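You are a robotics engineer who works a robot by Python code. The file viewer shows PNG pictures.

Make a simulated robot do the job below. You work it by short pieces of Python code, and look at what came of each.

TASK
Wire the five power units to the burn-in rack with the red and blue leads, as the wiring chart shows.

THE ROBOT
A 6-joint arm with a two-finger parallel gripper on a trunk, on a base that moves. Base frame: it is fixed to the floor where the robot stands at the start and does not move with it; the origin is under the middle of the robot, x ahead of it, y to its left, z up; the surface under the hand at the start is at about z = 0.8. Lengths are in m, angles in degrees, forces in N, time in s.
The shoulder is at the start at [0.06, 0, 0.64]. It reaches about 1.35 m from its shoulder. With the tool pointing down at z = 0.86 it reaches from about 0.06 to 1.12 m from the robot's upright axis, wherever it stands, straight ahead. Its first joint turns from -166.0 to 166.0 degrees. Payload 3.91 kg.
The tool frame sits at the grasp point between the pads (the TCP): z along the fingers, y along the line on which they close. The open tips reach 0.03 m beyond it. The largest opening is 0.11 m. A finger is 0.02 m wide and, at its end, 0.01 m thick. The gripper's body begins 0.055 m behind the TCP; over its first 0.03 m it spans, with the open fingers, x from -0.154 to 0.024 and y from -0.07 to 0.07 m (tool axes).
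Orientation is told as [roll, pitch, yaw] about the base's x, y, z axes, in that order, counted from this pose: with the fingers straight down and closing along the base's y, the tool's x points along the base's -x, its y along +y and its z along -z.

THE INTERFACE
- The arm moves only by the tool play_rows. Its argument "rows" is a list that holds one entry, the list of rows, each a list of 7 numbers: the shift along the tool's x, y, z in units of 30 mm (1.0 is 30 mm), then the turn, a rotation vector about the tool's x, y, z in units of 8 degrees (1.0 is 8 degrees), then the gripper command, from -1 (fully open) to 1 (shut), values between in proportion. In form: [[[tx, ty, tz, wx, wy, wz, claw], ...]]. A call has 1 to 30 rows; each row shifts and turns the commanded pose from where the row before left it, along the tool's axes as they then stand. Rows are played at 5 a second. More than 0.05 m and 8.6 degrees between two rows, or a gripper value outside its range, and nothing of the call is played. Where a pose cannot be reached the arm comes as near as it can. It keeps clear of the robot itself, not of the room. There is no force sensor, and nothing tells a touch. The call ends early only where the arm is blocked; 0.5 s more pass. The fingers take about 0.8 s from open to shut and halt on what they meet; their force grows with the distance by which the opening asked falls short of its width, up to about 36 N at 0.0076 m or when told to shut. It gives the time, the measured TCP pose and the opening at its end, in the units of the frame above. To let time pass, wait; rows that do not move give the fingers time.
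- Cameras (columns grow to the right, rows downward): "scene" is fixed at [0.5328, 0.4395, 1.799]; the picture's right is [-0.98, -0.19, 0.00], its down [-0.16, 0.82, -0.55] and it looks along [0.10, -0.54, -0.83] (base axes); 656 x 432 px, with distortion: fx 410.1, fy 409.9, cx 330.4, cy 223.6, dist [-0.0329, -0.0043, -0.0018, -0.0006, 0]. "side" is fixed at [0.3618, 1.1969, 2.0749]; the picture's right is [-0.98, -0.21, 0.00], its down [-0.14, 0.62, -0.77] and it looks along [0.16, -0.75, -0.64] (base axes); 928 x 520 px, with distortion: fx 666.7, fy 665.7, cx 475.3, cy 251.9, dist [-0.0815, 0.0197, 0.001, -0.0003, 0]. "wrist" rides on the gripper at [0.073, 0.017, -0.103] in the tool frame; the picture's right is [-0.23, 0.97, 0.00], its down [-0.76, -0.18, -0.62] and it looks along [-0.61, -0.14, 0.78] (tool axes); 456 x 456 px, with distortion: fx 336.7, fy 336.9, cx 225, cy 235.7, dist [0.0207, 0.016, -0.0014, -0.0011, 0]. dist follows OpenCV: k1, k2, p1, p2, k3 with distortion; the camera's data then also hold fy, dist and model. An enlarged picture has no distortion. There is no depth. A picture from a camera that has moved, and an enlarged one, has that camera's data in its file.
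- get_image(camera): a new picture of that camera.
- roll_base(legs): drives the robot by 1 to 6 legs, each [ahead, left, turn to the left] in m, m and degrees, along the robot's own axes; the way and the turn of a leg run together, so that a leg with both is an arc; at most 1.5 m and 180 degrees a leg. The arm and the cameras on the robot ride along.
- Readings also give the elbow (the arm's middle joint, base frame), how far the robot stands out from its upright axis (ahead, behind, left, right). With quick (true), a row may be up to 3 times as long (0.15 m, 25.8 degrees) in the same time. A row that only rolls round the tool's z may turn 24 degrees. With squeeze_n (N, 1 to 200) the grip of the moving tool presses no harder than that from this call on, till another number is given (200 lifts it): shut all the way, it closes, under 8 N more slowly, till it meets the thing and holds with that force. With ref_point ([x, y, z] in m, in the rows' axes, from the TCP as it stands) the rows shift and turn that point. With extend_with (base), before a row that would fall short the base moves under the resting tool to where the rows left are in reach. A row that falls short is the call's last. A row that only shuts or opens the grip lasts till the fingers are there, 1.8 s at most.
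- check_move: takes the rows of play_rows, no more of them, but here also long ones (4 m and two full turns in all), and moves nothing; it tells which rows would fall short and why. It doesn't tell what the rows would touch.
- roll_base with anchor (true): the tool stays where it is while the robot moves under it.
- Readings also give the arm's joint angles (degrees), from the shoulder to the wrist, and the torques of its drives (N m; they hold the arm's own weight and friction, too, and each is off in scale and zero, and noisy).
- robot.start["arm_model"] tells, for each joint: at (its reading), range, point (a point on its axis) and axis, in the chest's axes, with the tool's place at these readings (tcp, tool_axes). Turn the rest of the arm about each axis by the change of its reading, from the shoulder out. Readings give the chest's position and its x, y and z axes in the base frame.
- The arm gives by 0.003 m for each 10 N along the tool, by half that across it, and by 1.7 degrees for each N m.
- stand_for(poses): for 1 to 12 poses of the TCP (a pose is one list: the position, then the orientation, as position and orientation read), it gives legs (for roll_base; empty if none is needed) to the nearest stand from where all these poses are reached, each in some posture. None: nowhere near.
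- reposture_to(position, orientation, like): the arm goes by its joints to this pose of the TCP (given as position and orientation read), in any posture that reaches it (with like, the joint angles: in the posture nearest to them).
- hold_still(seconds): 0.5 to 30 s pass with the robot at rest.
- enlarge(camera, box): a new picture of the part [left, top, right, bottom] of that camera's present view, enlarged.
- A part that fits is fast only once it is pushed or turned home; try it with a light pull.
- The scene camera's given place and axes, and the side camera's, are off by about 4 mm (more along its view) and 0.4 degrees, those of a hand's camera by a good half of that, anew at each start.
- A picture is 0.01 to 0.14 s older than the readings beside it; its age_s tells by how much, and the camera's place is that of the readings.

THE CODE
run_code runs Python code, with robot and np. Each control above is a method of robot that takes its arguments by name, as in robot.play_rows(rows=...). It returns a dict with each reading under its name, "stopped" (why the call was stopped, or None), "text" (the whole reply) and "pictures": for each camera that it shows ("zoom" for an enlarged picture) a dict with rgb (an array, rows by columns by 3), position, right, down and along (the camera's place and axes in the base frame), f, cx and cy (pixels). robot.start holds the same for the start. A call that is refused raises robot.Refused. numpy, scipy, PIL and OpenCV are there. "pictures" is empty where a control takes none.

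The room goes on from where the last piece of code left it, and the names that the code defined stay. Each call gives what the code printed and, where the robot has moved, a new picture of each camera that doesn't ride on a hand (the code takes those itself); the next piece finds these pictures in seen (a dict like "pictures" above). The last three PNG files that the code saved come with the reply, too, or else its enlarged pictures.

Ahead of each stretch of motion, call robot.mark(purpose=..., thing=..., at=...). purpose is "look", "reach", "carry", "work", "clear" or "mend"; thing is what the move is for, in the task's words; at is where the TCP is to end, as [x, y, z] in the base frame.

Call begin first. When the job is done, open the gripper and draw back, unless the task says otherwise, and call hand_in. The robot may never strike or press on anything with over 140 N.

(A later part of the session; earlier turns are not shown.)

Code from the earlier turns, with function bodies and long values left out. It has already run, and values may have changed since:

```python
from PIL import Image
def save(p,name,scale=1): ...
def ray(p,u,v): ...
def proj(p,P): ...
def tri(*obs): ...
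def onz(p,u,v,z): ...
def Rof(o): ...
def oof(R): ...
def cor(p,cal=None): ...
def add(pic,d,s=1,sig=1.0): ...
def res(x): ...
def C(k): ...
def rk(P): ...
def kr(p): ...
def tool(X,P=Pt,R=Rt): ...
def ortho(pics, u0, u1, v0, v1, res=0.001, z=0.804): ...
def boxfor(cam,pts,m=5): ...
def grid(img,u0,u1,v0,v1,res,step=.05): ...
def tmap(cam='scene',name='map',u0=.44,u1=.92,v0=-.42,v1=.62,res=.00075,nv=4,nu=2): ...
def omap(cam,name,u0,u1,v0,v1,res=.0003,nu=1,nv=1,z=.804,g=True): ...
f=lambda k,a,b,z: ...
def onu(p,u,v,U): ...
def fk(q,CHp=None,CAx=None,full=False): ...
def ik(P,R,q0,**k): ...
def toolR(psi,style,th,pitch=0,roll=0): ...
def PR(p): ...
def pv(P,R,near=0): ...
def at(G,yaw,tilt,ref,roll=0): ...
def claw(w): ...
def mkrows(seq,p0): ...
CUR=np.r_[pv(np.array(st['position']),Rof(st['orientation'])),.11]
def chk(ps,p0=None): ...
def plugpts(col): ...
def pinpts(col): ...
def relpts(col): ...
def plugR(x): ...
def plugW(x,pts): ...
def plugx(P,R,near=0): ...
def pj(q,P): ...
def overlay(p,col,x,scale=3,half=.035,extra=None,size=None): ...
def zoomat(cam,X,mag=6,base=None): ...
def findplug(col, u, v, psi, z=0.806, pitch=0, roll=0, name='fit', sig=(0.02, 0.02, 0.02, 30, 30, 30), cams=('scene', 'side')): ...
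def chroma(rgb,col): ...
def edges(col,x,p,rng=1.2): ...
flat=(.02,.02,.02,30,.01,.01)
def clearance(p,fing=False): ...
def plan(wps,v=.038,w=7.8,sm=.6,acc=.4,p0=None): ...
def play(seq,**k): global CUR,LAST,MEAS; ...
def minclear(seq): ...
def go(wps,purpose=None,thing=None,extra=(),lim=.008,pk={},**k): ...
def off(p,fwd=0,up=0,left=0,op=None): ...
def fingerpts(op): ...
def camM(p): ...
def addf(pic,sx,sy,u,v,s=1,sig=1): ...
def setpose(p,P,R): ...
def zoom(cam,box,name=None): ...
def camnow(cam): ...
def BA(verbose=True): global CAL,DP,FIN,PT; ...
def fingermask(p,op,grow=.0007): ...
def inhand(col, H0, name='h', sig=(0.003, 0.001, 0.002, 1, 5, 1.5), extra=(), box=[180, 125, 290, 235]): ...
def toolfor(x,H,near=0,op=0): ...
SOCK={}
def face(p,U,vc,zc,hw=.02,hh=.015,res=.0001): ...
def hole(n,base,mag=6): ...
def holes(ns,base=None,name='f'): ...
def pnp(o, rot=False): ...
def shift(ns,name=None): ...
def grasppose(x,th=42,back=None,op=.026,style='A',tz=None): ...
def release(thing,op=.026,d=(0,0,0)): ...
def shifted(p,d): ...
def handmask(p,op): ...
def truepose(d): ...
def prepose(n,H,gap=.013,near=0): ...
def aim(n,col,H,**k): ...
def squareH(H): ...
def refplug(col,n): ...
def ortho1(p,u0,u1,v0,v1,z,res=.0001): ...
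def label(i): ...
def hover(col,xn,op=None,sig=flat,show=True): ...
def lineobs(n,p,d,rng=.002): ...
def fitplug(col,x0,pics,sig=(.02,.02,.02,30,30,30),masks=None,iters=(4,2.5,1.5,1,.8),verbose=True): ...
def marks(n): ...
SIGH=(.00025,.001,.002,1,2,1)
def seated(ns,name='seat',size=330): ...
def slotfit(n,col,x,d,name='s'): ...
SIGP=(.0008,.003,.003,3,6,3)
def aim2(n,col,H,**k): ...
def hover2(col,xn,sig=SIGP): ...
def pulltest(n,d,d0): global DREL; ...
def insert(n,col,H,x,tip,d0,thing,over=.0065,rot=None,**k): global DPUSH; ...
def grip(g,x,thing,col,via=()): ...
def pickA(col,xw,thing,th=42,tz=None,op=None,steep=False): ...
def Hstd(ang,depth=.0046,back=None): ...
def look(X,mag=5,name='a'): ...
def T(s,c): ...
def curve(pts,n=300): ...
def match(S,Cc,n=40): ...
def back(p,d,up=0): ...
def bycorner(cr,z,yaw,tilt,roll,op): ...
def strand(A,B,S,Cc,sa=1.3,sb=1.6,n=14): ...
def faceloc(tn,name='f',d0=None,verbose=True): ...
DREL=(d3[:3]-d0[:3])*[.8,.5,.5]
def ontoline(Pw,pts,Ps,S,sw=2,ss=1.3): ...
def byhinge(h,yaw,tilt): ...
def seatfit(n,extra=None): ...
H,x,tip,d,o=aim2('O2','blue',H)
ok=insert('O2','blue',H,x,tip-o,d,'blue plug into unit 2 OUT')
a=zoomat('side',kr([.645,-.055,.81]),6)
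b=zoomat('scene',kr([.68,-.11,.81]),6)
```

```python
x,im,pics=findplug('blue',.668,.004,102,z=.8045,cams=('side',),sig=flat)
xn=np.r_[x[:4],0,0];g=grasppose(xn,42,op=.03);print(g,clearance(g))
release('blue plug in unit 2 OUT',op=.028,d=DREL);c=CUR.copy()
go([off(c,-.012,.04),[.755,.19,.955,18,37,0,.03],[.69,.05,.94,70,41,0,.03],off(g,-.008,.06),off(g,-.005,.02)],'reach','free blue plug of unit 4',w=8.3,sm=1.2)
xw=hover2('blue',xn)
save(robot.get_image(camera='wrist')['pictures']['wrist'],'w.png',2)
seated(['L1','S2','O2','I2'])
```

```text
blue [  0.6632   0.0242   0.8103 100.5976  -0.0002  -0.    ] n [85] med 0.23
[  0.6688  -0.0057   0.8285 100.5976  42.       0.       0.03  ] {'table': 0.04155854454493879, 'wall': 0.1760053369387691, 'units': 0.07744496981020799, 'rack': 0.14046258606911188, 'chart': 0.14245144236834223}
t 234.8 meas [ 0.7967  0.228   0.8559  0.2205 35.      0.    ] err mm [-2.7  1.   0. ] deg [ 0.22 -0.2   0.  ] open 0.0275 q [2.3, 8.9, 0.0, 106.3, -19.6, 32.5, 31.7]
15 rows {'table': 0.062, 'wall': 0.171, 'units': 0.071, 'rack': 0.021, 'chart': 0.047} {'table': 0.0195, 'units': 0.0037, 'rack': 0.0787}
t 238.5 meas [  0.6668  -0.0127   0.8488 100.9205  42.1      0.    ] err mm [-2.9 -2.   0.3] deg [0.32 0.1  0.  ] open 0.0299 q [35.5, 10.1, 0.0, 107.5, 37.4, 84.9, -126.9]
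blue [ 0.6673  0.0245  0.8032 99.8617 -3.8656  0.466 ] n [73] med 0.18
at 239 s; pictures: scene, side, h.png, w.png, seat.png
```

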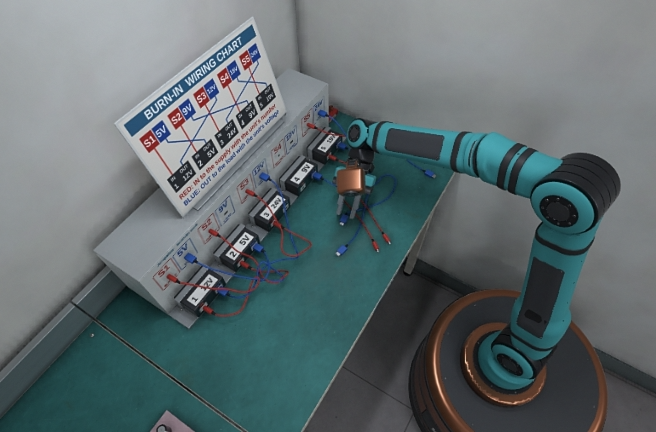

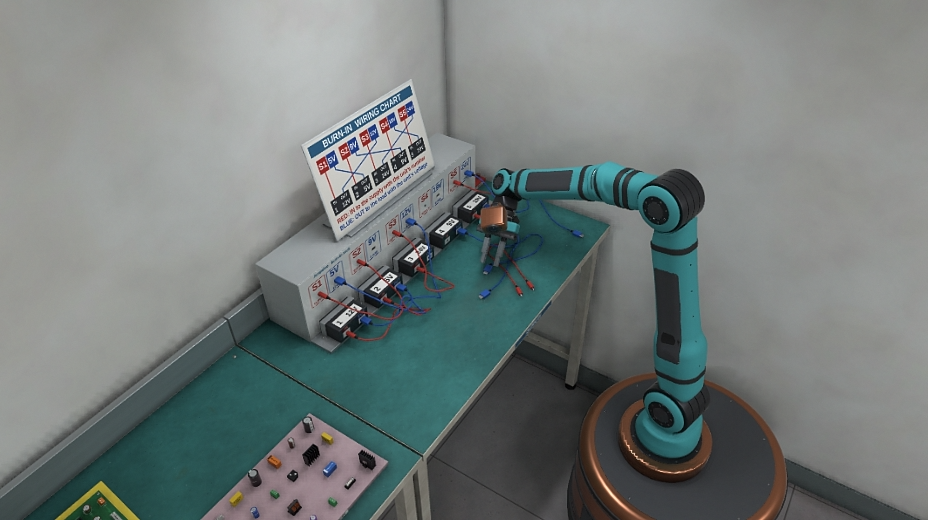

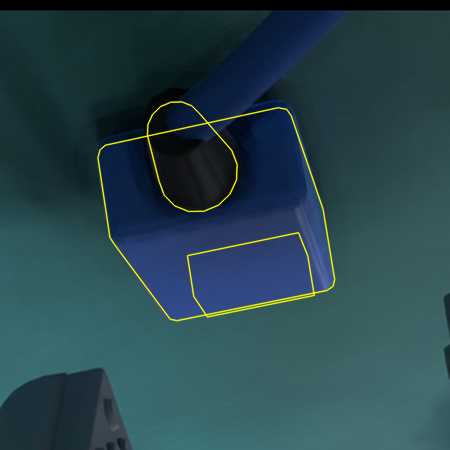

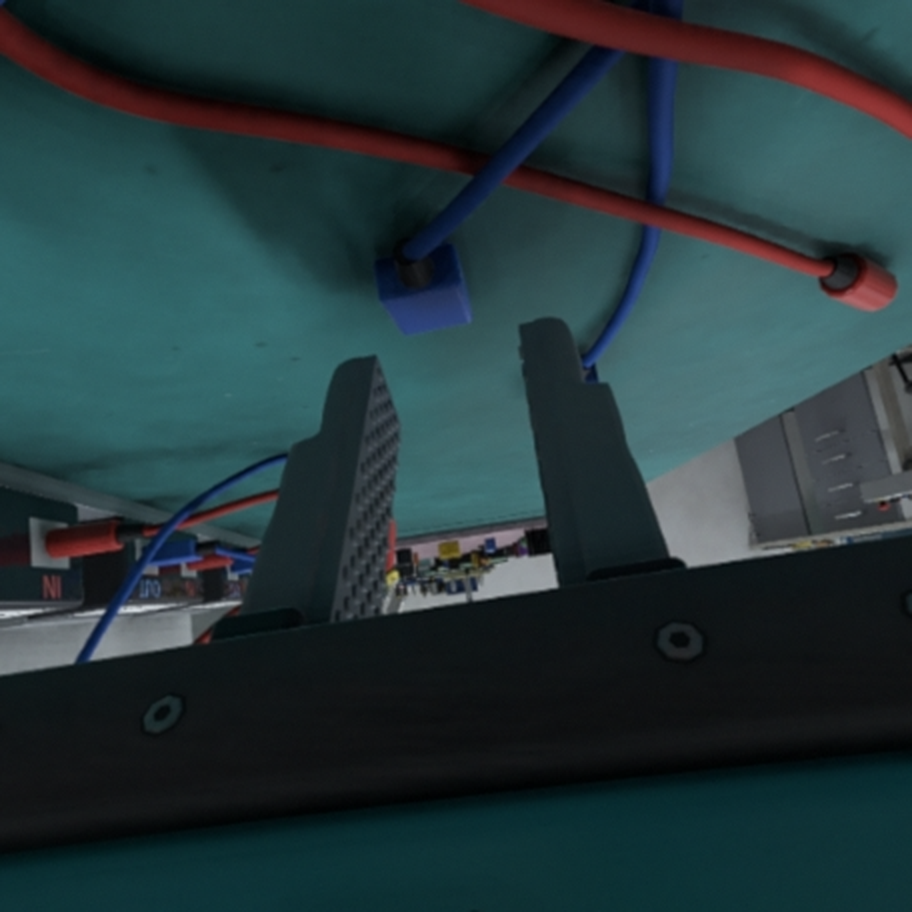

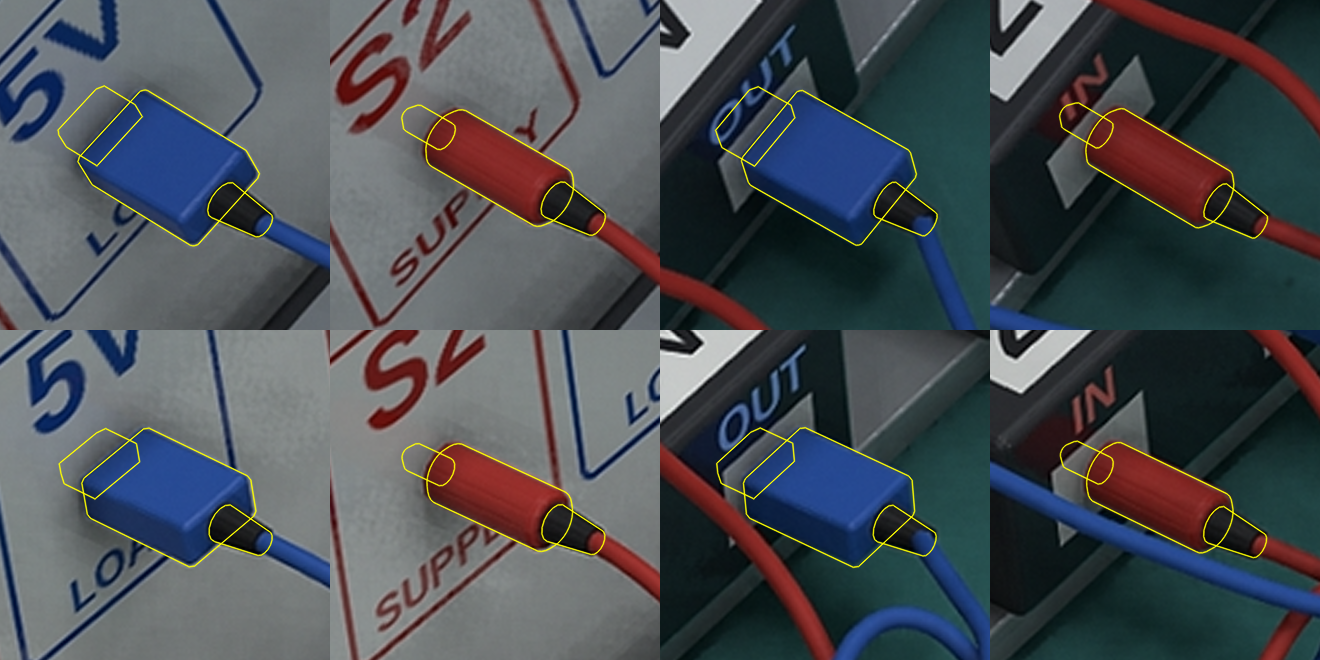

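```python
print(flat,SIGP)
x,im,pics=findplug('blue',.668,.004,101,z=.8043,sig=(.02,.02,.0003,30,.5,.5))
xn=np.r_[x[:4],0,0];xw=hover2('blue',xn)
xf=hover('blue',np.r_[xw[:2],.8043,xw[3],0,0],sig=(.02,.02,.0004,30,.01,.01))
```

```text
(0.02, 0.02, 0.02, 30, 0.01, 0.01) (0.0008, 0.003, 0.003, 3, 6, 3)
blue [ 0.6669  0.0189  0.8046 99.6631 -1.046   0.5296] n [93, 86] med 0.63
blue [ 0.6677  0.021   0.8047 98.9355 -3.5796 -0.2542] n [89] med 0.14
blue [ 0.6674  0.0234  0.804  99.7131 -0.0006  0.0001] n [89] med 0.39
at 239 s; pictures: fit.png, h.png
```

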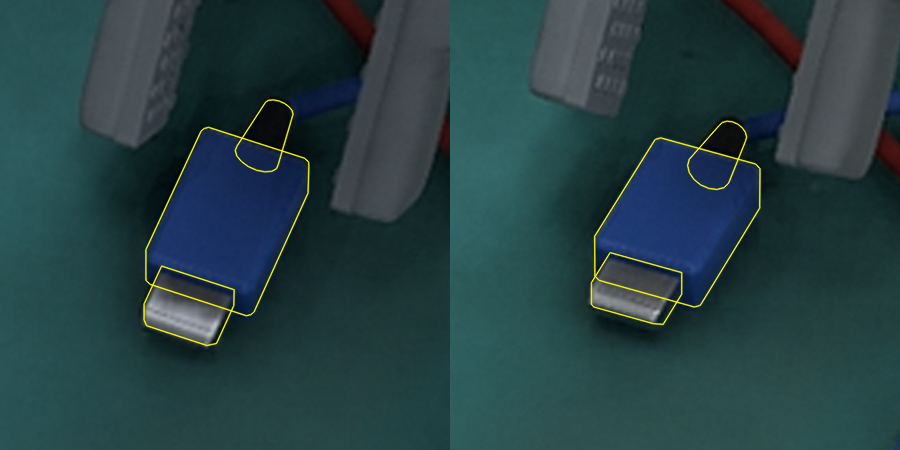

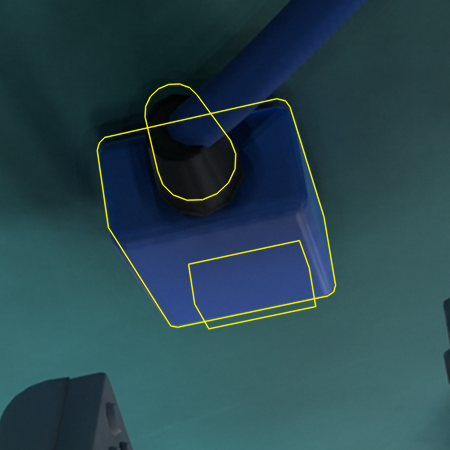

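```python
x,im,pics=findplug('blue',.669,.006,100,z=.805,pitch=-3,sig=(.02,.02,.002,30,6,3))
xw=hover2('blue',np.r_[x[:5],0])
H=pickA('blue',xw,'free blue plug of unit 4',th=42+xw[4],tz=.7999,op=.028)
H2,x,_=inhand('blue',H,name='h0',sig=SIGH);H=squareH(H2)
T_=CUR[4]
go([[.655,.03,.855,102,T_,0,0],[.60,.13,.858,102,T_,0,0],[.575,.235,.86,95,T_,0,0]],'carry','blue lead of unit 4: draw its slack out',v=.022,w=8.3,sm=1.2)
look([.66,-.02,.81],mag=4.5,name='k')
```

```text
blue [ 0.6669  0.0191  0.8039 99.0725 -4.9835  3.0048] n [94, 88] med 0.5
blue [ 0.6677  0.021   0.8047 98.9019 -3.5832 -0.1802] n [89] med 0.13
({'table': 0.051, 'wall': 0.173, 'units': 0.077, 'rack': 0.14, 'chart': 0.139}, {'table': -0.0001, 'units': 0.1121, 'rack': 0.1871})
t 240.1 meas [ 0.6715 -0.0104  0.8296 99.1832 38.8     0.0779] err mm [-0.8 -2.3 -0. ] deg [0.28 0.38 0.08] open 0.0168 q [34.6, 10.1, 0.0, 108.7, 35.7, 80.6, -125.3]
blue [ 0.6675  0.021   0.8047 99.0785 -2.6586 -0.209 ] n [54] med 0.09
in tool [-0.0076  0.0002  0.0378] axis [-0.7538  0.0031  0.657 ] tilt 41.1
14 rows {'table': 0.055, 'wall': 0.189, 'units': 0.079, 'rack': 0.145, 'chart': 0.141} {'table': 0.0041, 'units': 0.1288, 'rack': 0.2038}
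t 243.4 meas [ 0.5727  0.2351  0.8594 95.0205 38.3     0.    ] err mm [-2.3  0.1 -0.6] deg [ 0.02 -0.12  0.  ] open 0.0168 q [11.3, -2.0, 0.0, 119.5, 42.5, 66.2, -104.9]
at 244 s; pictures: scene, side, h0.png, k1.png, k2.png
```

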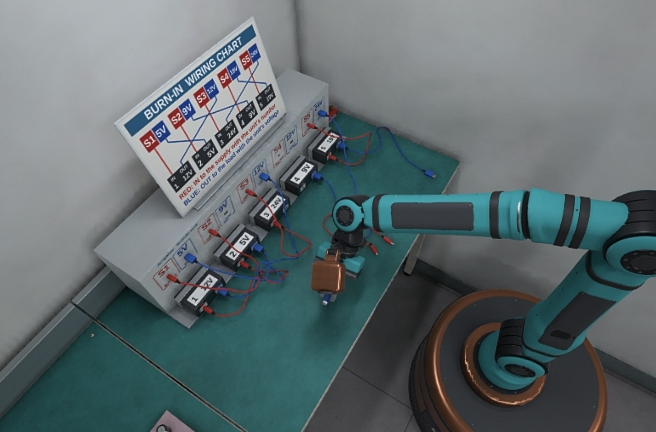

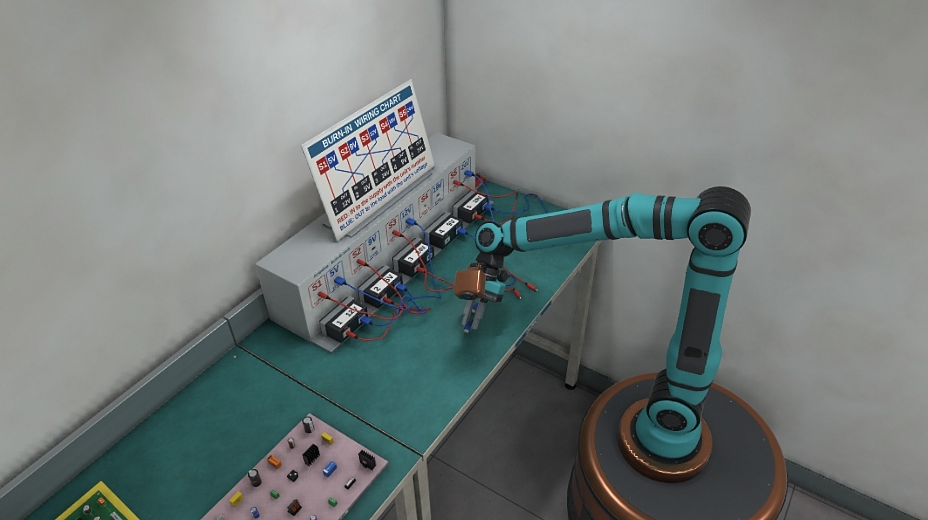

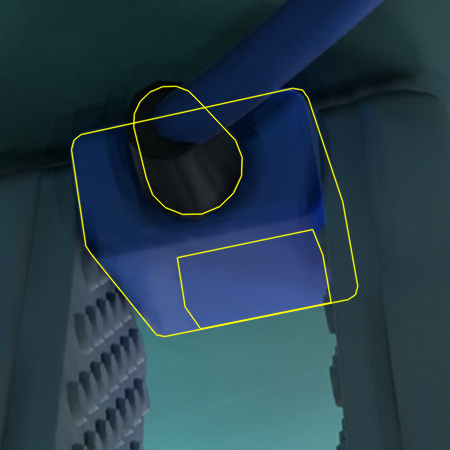

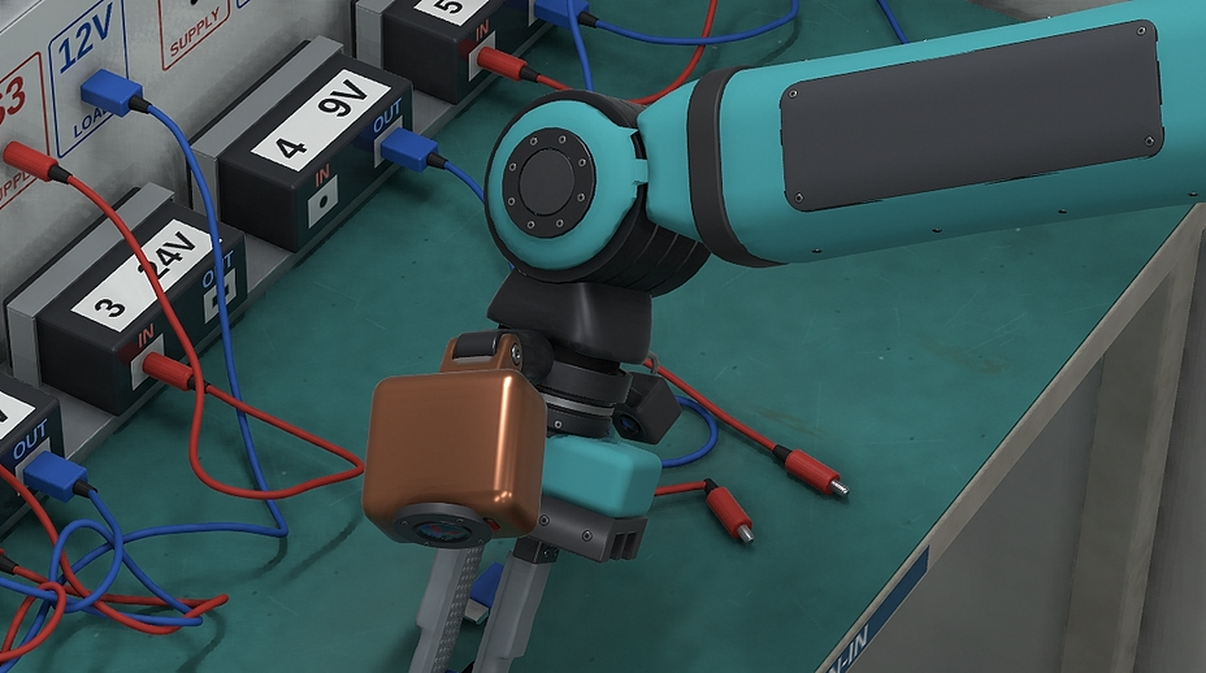

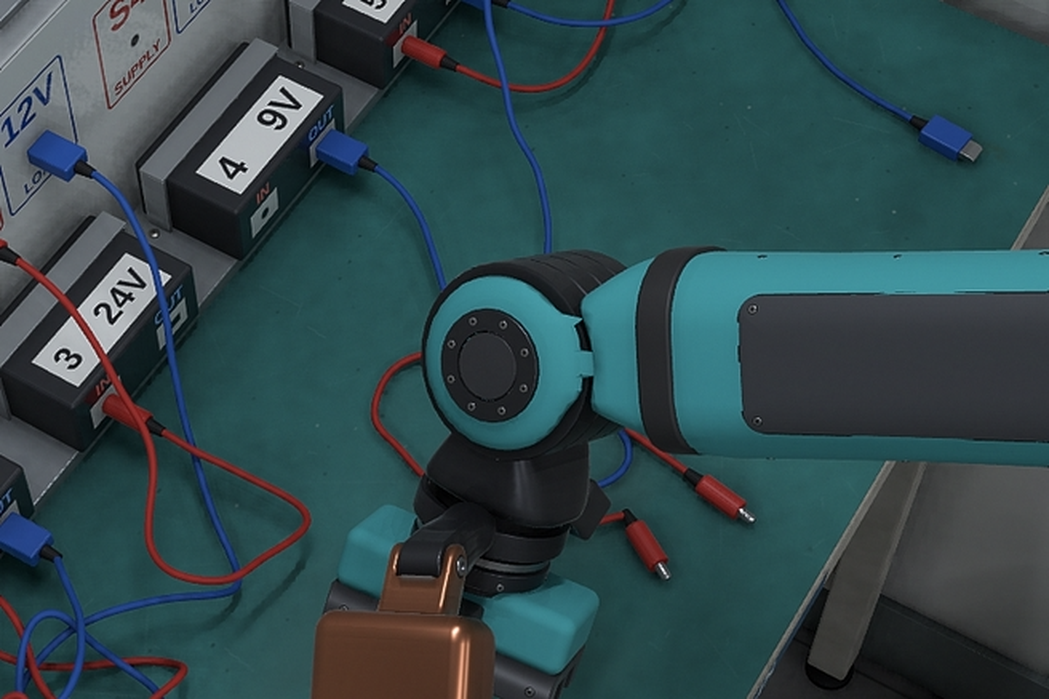

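```python
T_=41.1
go([[.60,.27,.90,75,40,0,0],[.685,.275,.975,32,T_,0,0]],'carry','blue lead of unit 4 to the 9V load socket',v=.022,w=8.3,sm=1.2)
look([.67,.04,.82],mag=4.5,name='k')
```

```text
10 rows {'table': 0.086, 'wall': 0.427, 'units': 0.145, 'rack': 0.129, 'chart': 0.181} {'table': 0.0359, 'units': 0.1106, 'rack': 0.1856}
t 246.3 meas [ 0.6817  0.2745  0.9752 32.0525 41.3002  0.1503] err mm [-3.3 -0.5  0.2] deg [0.05 0.2  0.15] open 0.0168 q [1.2, -4.5, 0.0, 110.2, 15.1, 34.4, -22.1]
at 247 s; pictures: scene, side, k1.png, k2.png
```

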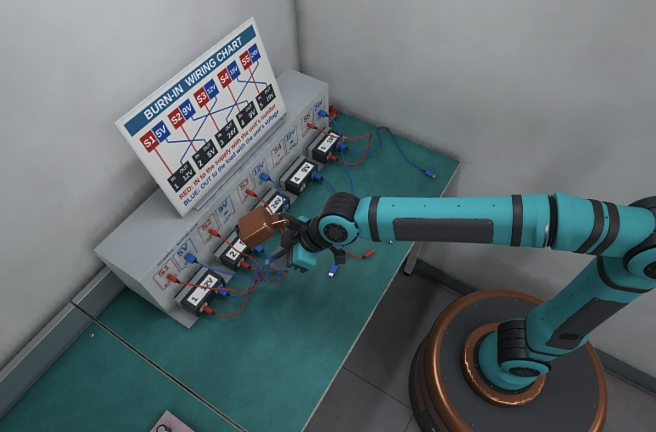

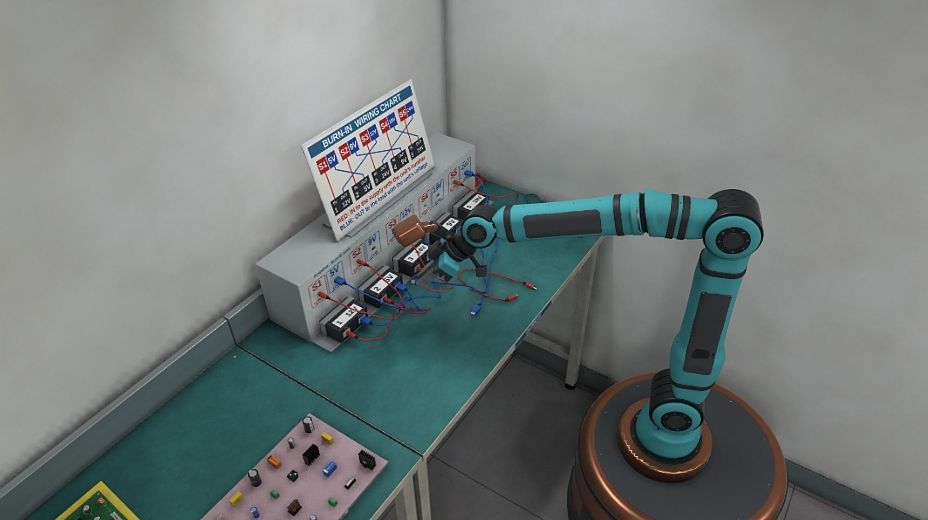

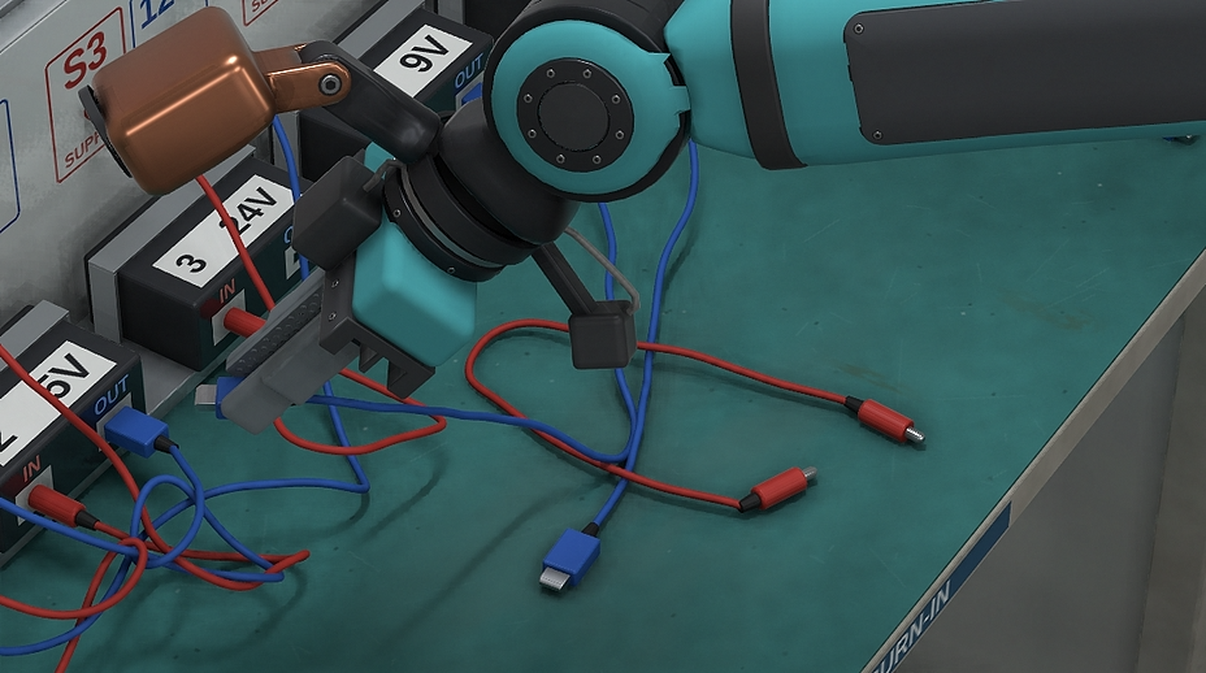

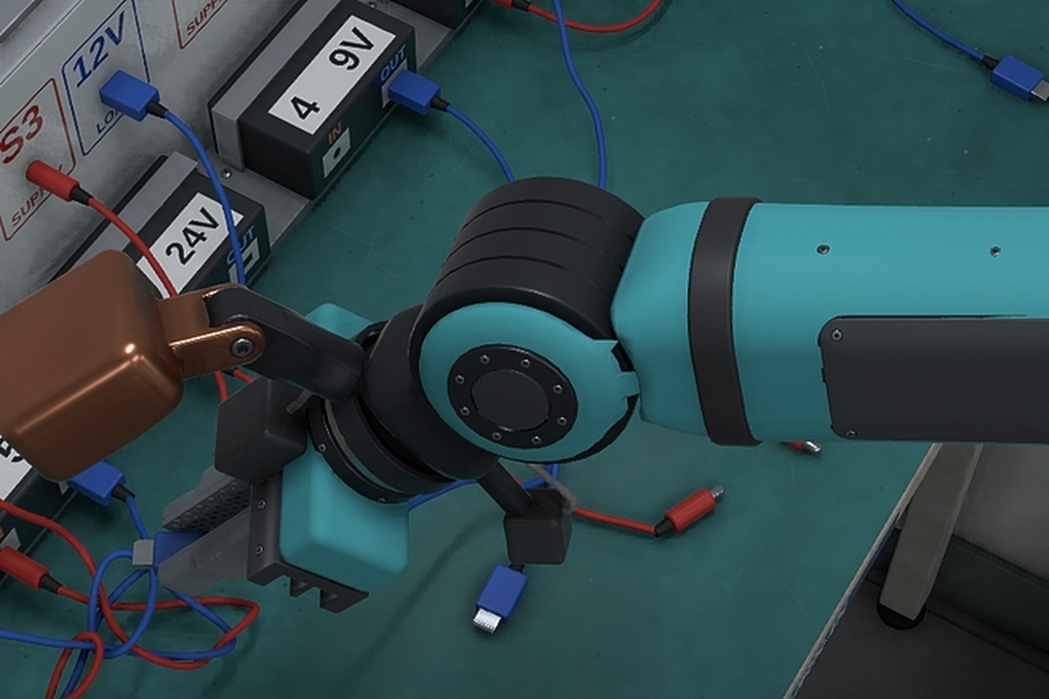

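```python
pre=prepose('L2',H,gap=.0115);print(pre,clearance(pre))
go([[.775,.24,.975,8,T_,0,0],off(pre,-.025,.003),pre],'carry','blue lead of unit 4 to the 9V load socket',v=.022,w=8.3,sm=1.2)
H2=H
H,x,tip,d,o=aim2('L2','blue',H)
Image.open('h.png').save('h1.png');look([.69,.04,.82],mag=4.5,name='k')
```

```text
[ 0.8577  0.2246  0.9522  0.     41.0754  0.      0.    ] {'table': 0.16734476796817654, 'wall': 0.5526, 'units': 0.1103447679681766, 'rack': 0.04857945690762622, 'chart': 0.02824339935129276}
10 rows {'table': 0.167, 'wall': 0.527, 'units': 0.11, 'rack': 0.049, 'chart': 0.028} {'table': 0.123, 'units': 0.066, 'rack': 0.0141}
t 249.0 meas [ 0.8562  0.2251  0.9526  0.2865 41.3     0.0751] err mm [-1.5  0.5  0.4] deg [0.29 0.22 0.08] open 0.0168 q [3.7, 10.2, 0.0, 95.7, -18.9, 35.4, 28.3]
hand shift mm [-3.09 -0.36 -0.81] deg [ 0.14 -0.31  0.52] {'S2': 63, 'L2': 24, 'S3': 59} med 0.64
blue [0.8883 0.2251 0.9288 0.9763 0.6031 0.1524] n [60] med 0.18
in tool [-0.0077  0.0005  0.0378] axis [-0.7606  0.017   0.649 ] tilt 40.5
plug [0.8852 0.225  0.9282 1.4949 0.9133 0.2861] tip-socket mm [-5.59  0.67 -0.4 ]
socket off model mm [ 0.  -0.2  0.1] score 903
tip-hole [-5.59  0.87 -0.5 ]
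at 249 s; pictures: scene, side, h1.png, k1.png, k2.png
```

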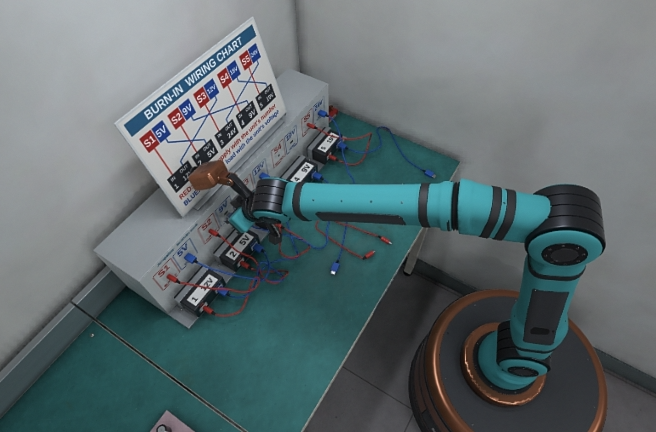

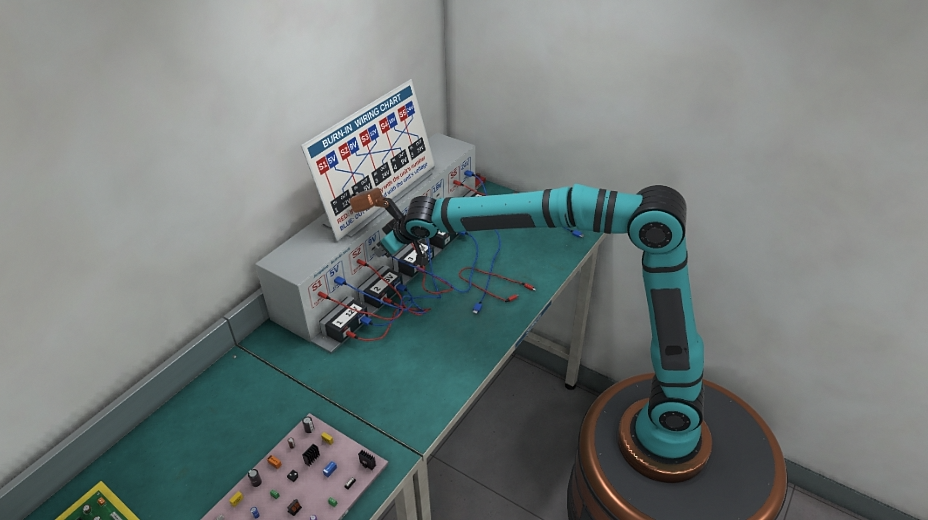

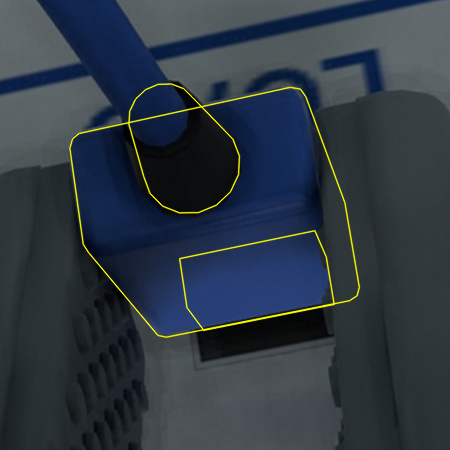

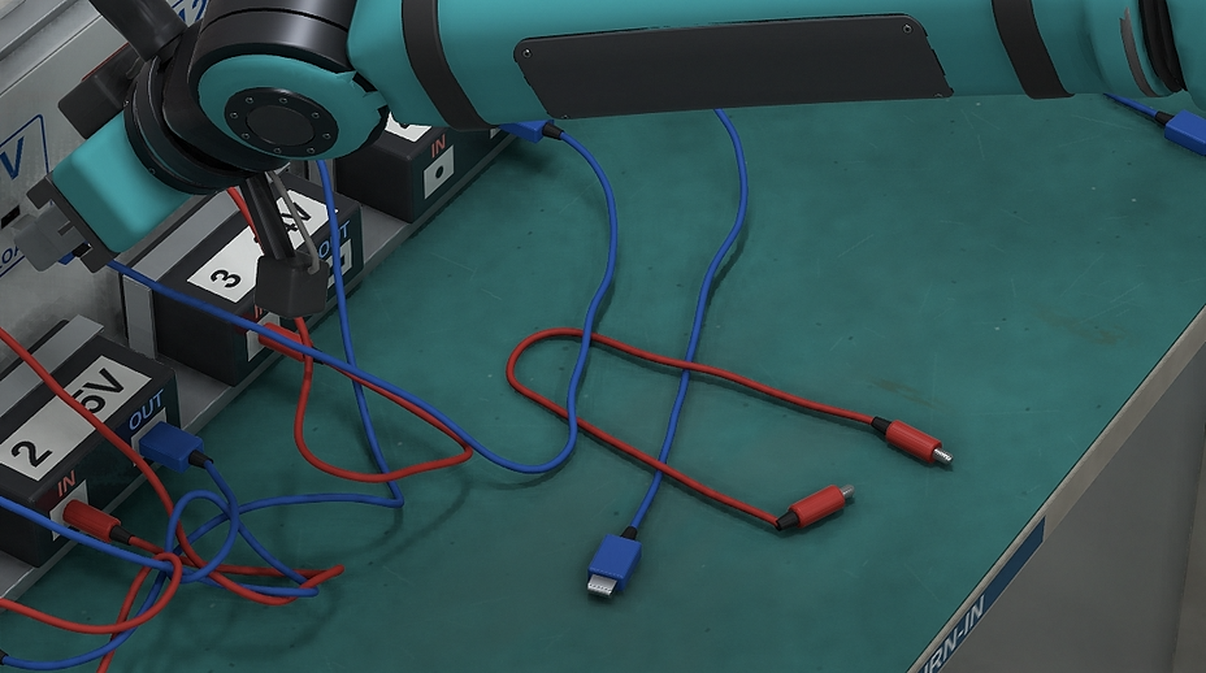

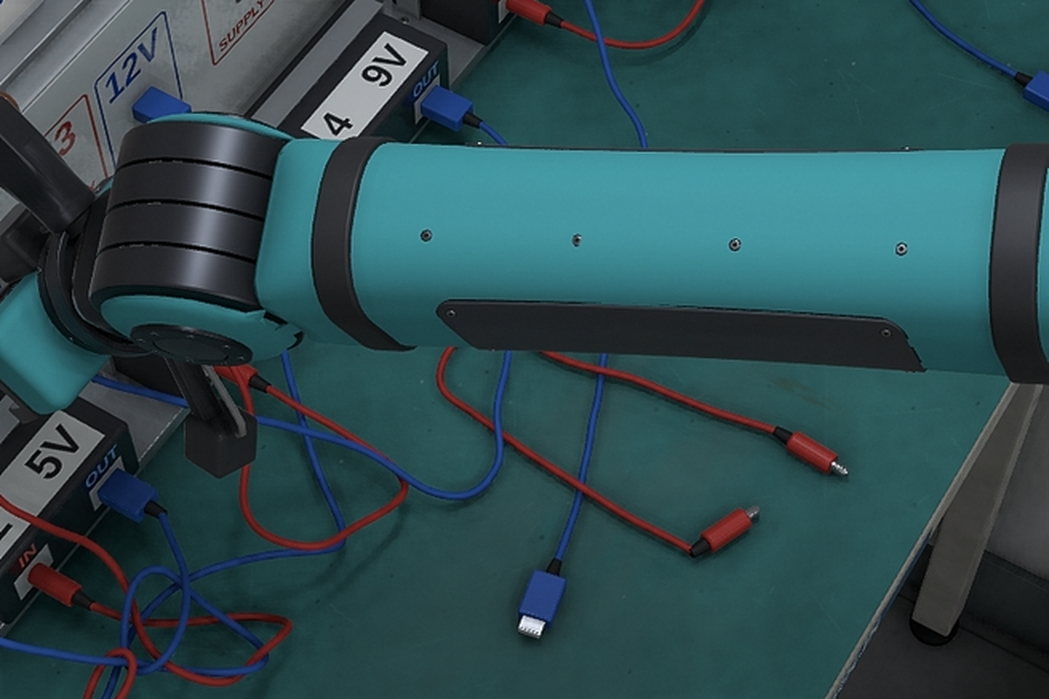

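```python
P,R=truepose(d);xa=plugx(P+R@H2[0],R@H2[1]);tipa=rk(plugW(xa,[[.009,0,0]])[0]);print(((tipa-o-SOCK['L2'])*1e3).round(2))
ok=insert('L2','blue',H,x,(tip*.6+tipa*.4)-o,d,'blue plug into the 9V load socket');print(ok)
omap('side','m1',.46,.86,-.20,.24,res=.0004,nv=2,nu=2)
```

```text
[-5.6   0.2  -0.69]
t 250.4 meas [ 0.8673  0.2238  0.9541  0.0553 40.7    -0.0758] err mm [-5.  -0.2  1.3] deg [ 0.06 -0.38 -0.08] open 0.0168 q [4.0, 11.5, 0.0, 93.8, -18.1, 36.4, 27.4]
lag 1.9 torque -2.74 before -1.06
t 251.2 meas [ 0.8702  0.2238  0.9548  0.0205 40.2     0.    ] err mm [-8.6 -0.2  2. ] deg [ 0.02 -0.88  0.  ] open 0.0168 q [4.1, 11.9, 0.0, 93.2, -17.6, 37.0, 27.0]
torque -5.1
hand shift mm [-10.24   0.21   0.29] deg [0.16 0.66 0.45] {'S2': 52, 'L2': 26, 'S3': 60} med 0.22
blue [ 0.9094  0.2244  0.9293  0.6547  0.6293 -0.0832] n [60] med 0.12
in tool [-0.0077  0.0004  0.0378] axis [-0.761   0.0114  0.6487] tilt 40.4
plug [ 0.8992  0.2248  0.9293  1.1002 -0.033   0.0875] tip-socket mm [8.41 0.39 0.55]
gap at push 0.6
t 251.8 meas [ 0.8698  0.2238  0.9543  0.1522 41.2002  0.1505] err mm [-0.4 -0.5  1. ] deg [0.15 0.12 0.15] open 0.0168 q [4.0, 11.5, 0.0, 93.9, -18.5, 35.8, 27.7]
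torque -0.32
hand shift mm [-1.62 -0.   -0.67] deg [0.12 0.02 0.4 ] {'S2': 58, 'L2': 29, 'S3': 64} med 0.32
hand moved 0.1, held back by 1.5
True
at 252 s; pictures: scene, side, f.png, m1.png
```

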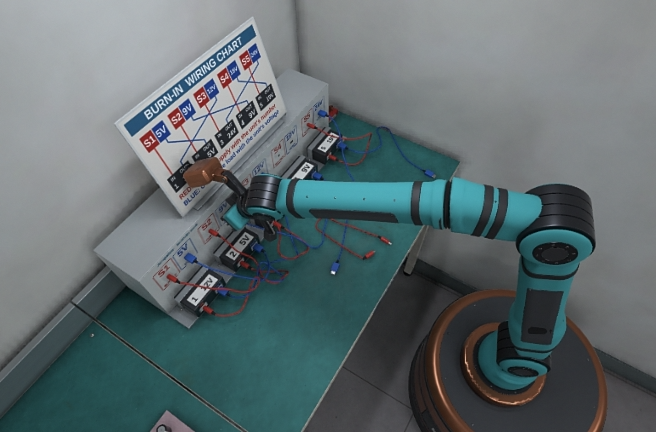

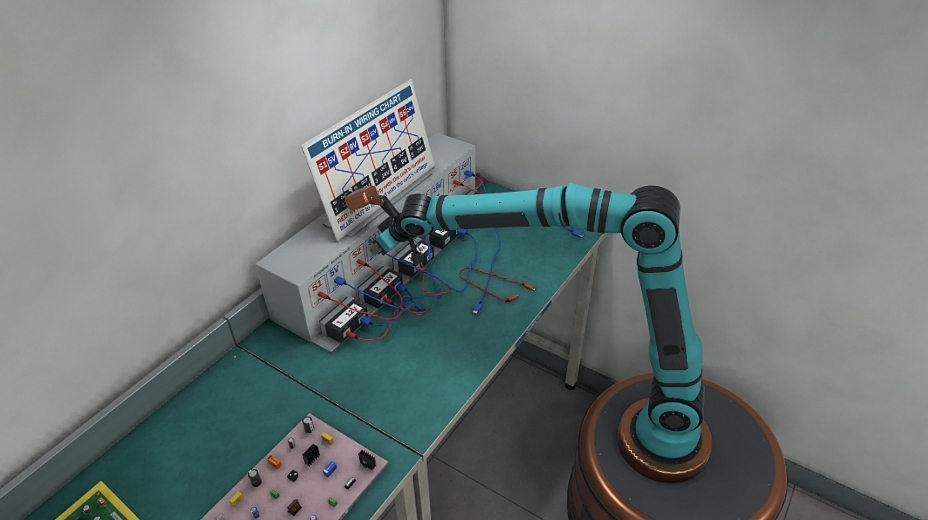

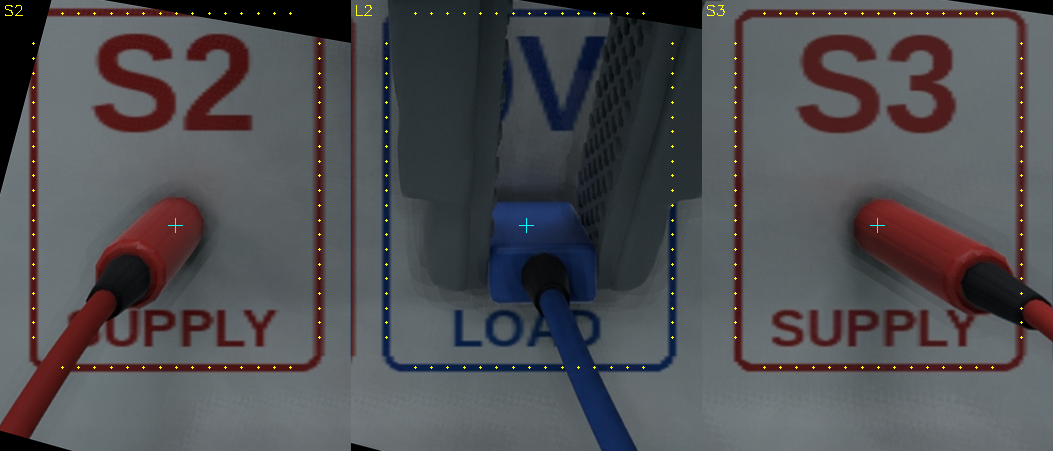

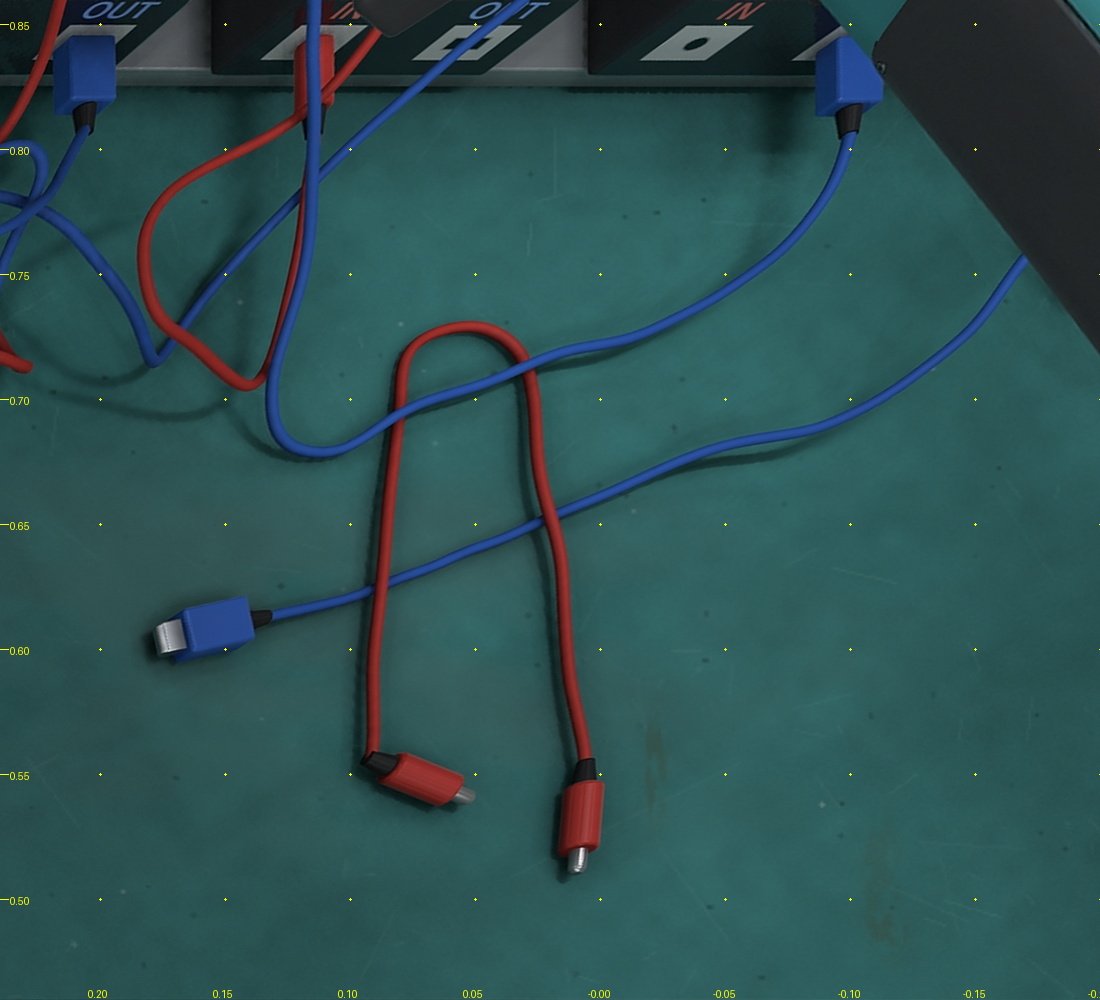

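```python
print(robot.start['arm_model'])
xL,imL,_=findplug('red',.548,.072,-112,z=.8055,name=None)
xR,imR,_=findplug('red',.533,.007,175,z=.8055,name=None)
xB,imB,_=findplug('blue',.609,.154,102,z=.8045,name=None)
save(np.vstack([imL,imR,imB]),'fit.png')
```

```text
{'at': [54.89, -3.29, 0.0, 73.82, 0.03, 109.41, -54.88], 'range': [[-164.0, 164.0], [-84.0, 118.0], [0.0, 0.0], [2.0, 147.0], [-164.0, 164.0], [-115.0, 115.0], [-172.0, 172.0]], 'point': [[-0.0009, 0.0007, -0.1494], [-0.0012, 0.0009, 0.0006], [-0.0074, 0.0094, 0.1782], [0.0047, -0.0083, 0.5951], [0.0906, -0.1306, 0.6974], [0.2921, -0.4175, 0.8222], [0.2923, -0.4176, 0.7522]], 'axis': [[0.0019, -0.0013, -1.0], [0.818, 0.5752, 0.0008], [0.0, 0.0, 0.0], [0.818, 0.5752, 0.0008], [0.5417, -0.7708, 0.3353], [0.8179, 0.5753, 0.0013], [0.0028, -0.0017, -1.0]], 'slides': [False, False, False, False, False, False, False], 'tcp': [0.2927, -0.4178, 0.6172], 'tool_axes': [[-1.0, 0.0, -0.0028], [0.0, 1.0, -0.0017], [0.0028, -0.0017, -1.0]]}
red [   0.5427    0.0614    0.8057 -112.123     0.4246    0.    ] n [82, 82] med 0.27
red [  0.5192   0.0099   0.8048 175.2529  -0.4635   0.    ] n [85, 83] med 0.22
blue [  0.6055   0.1686   0.8047 102.7285   0.8771  -0.9604] n [93, 86] med 0.17
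at 252 s; pictures: fit.png
```

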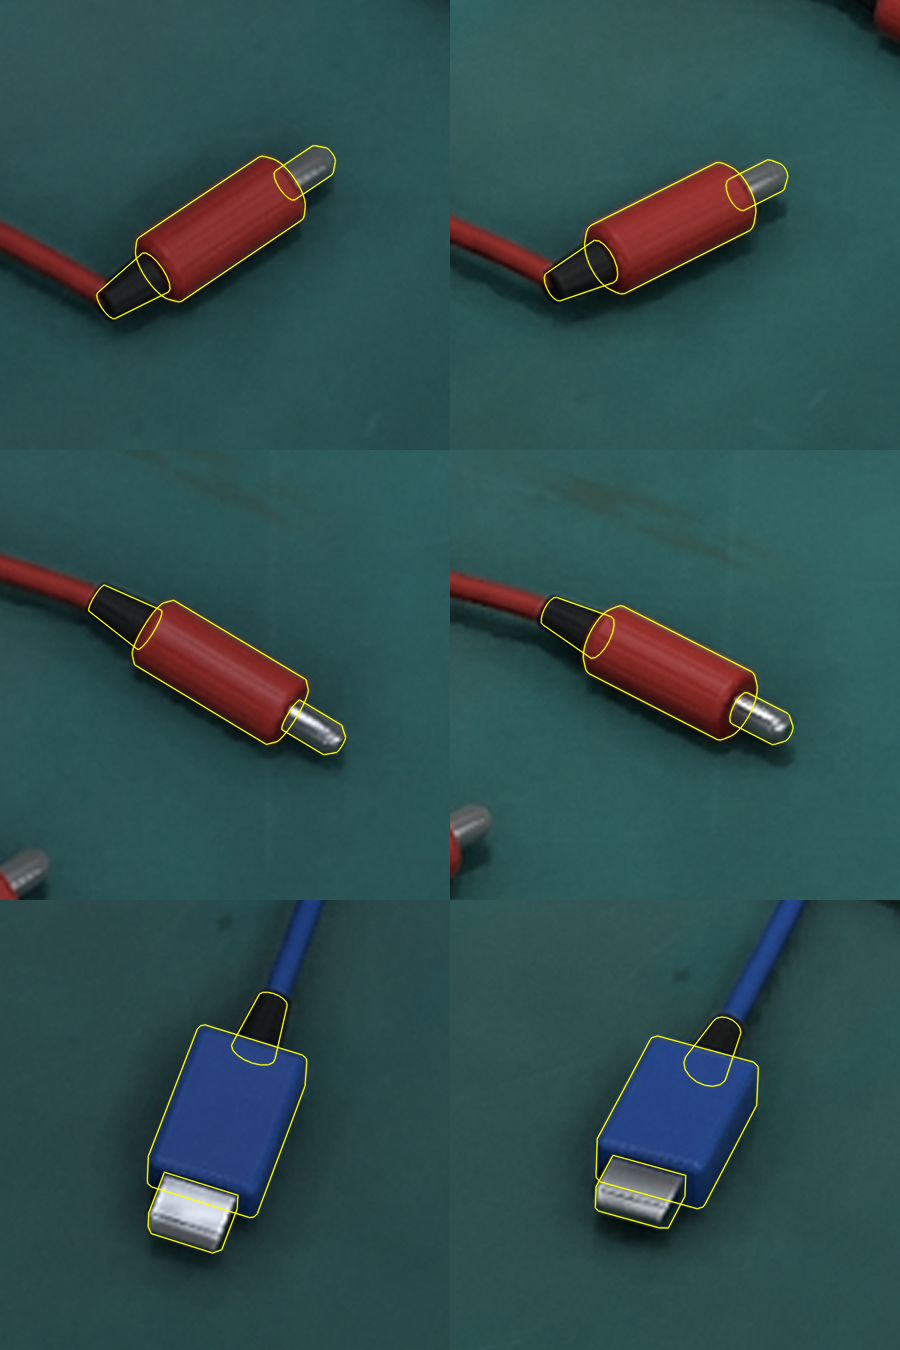

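```python
def qpath(wps,p0=None,q0=None):
    q=np.array(LAST['joint angles'] if q0 is None else q0,float)
    if len(q)==7 and NQ==6: q=np.delete(q,2)
    out=[]
    for s in plan(wps,p0=p0,w=8.3,sm=1.2):
        q,c_=ik(*PR(s),q);out.append(q)
    return np.array(out)
NQ=6
try: fk(np.zeros(6))
except Exception as e: NQ=7
print(NQ)
for nm,x_,yaw,th in [('L',xL,-112.1,42),('R',xR,175,37),('R',xR,165,37),('R',xR,155,37),('R',xR,-185,37),('R',xR,-175,37),('R',xR,-165,37),('R',xR,-185,42),('R',xR,-175,42)]:
    g=grasppose(np.r_[x_[:3],yaw,0,0],th);Q=qpath([off(g,0,.1),g]);print(nm,yaw,th,Q[-1].round(0),'max',abs(Q).max(0).round(0))
```

```text
6
L -112.1 42 [  1.   4. 117. -30.  89. 140.] max [  4.  11. 117.  44.  96. 140.]
R 175 37 [  23.    7.  113.    2.   97. -178.] max [ 26.  11. 113.  42. 107. 178.]
R 165 37 [  25.    7.  113.    6.   97. -171.] max [ 27.  11. 113.  42. 106. 171.]
R 155 37 [  28.    6.  114.   11.   96. -165.] max [ 28.  11. 114.  42. 104. 165.]
R -185 37 [ 23.   7. 113.   2.  97. 182.] max [ 23.  12. 113.  42. 108. 182.]
R -175 37 [ 21.   7. 113.  -3.  97. 176.] max [ 21.  12. 113.  42. 107. 176.]
R -165 37 [ 18.   6. 113.  -7.  97. 169.] max [ 18.  12. 113.  42. 106. 169.]
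R -185 42 [ 23.   9. 112.   2. 101. 182.] max [ 23.  12. 112.  44. 112. 182.]
R -175 42 [ 20.   9. 112.  -3. 101. 176.] max [ 20.  12. 112.  44. 111. 176.]
at 252 s; pictures: none, as the robot has not moved
```

```python
def turned(x,yaw,s=.012):
    dv=lambda a_:np.array([np.cos(np.radians(a_)),np.sin(np.radians(a_))])
    return np.r_[x[:2]-dv(x[3])*s+dv(yaw)*s,x[2],yaw,0,0]
g=grasppose(turned(xR,165),38,op=.028)
release('blue plug in the 9V load socket',op=.03,d=DREL);c=CUR.copy()
wps=[off(c,-.025,.03),[.77,.18,1.0,25,40,0,.03],[.62,.04,.95,110,38,0,.028],off(g,-.008,.055),off(g,-.005,.02)]
print(qpath(wps+[g])[-4:].round(1))
go(wps,'reach','red plug for unit 4 IN',w=8.3,sm=1.2)
xn=np.r_[xR[:4],0,0];xw=hover2('red',xn)
```

```text
t 252.6 meas [ 0.8683  0.2228  0.9535  0.1525 41.3002  0.1503] err mm [-3.1 -1.7  0.1] deg [0.15 0.22 0.15] open 0.0299 q [4.0, 11.4, 0.0, 94.0, -18.5, 35.7, 27.7]
[[  26.9    5.8  106.7   13.1  103.2 -160.1]
 [  25.9    6.1  109.     8.7  101.9 -167.1]
 [  25.5    6.6  111.6    6.9   99.2 -170.1]
 [  25.3    7.   112.8    6.4   97.7 -171. ]]
Traceback (most recent call last):
  File "code138", line 9, in <module>
    go(wps,'reach','red plug for unit 4 IN',w=8.3,sm=1.2)
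    ~~^^^^^^^^^^^^^^^^^^^^^^^^^^^^^^^^^^^^^^^^^^^^^^^^^^^
  File "code16", line 44, in go
    if 'every row' not in t: raise Exception(t)
                             ^^^^^^^^^^^^^^^^^^
Exception: would fall short: row 21, 22 (row 21: the arm would meet the robot's body; short by 0.009 m and 4.0 degrees; another posture of the arm reaches the last pose; with extend_with the robot looks for a place from which the rows are in reach)
at 253 s; pictures: scene, side
```

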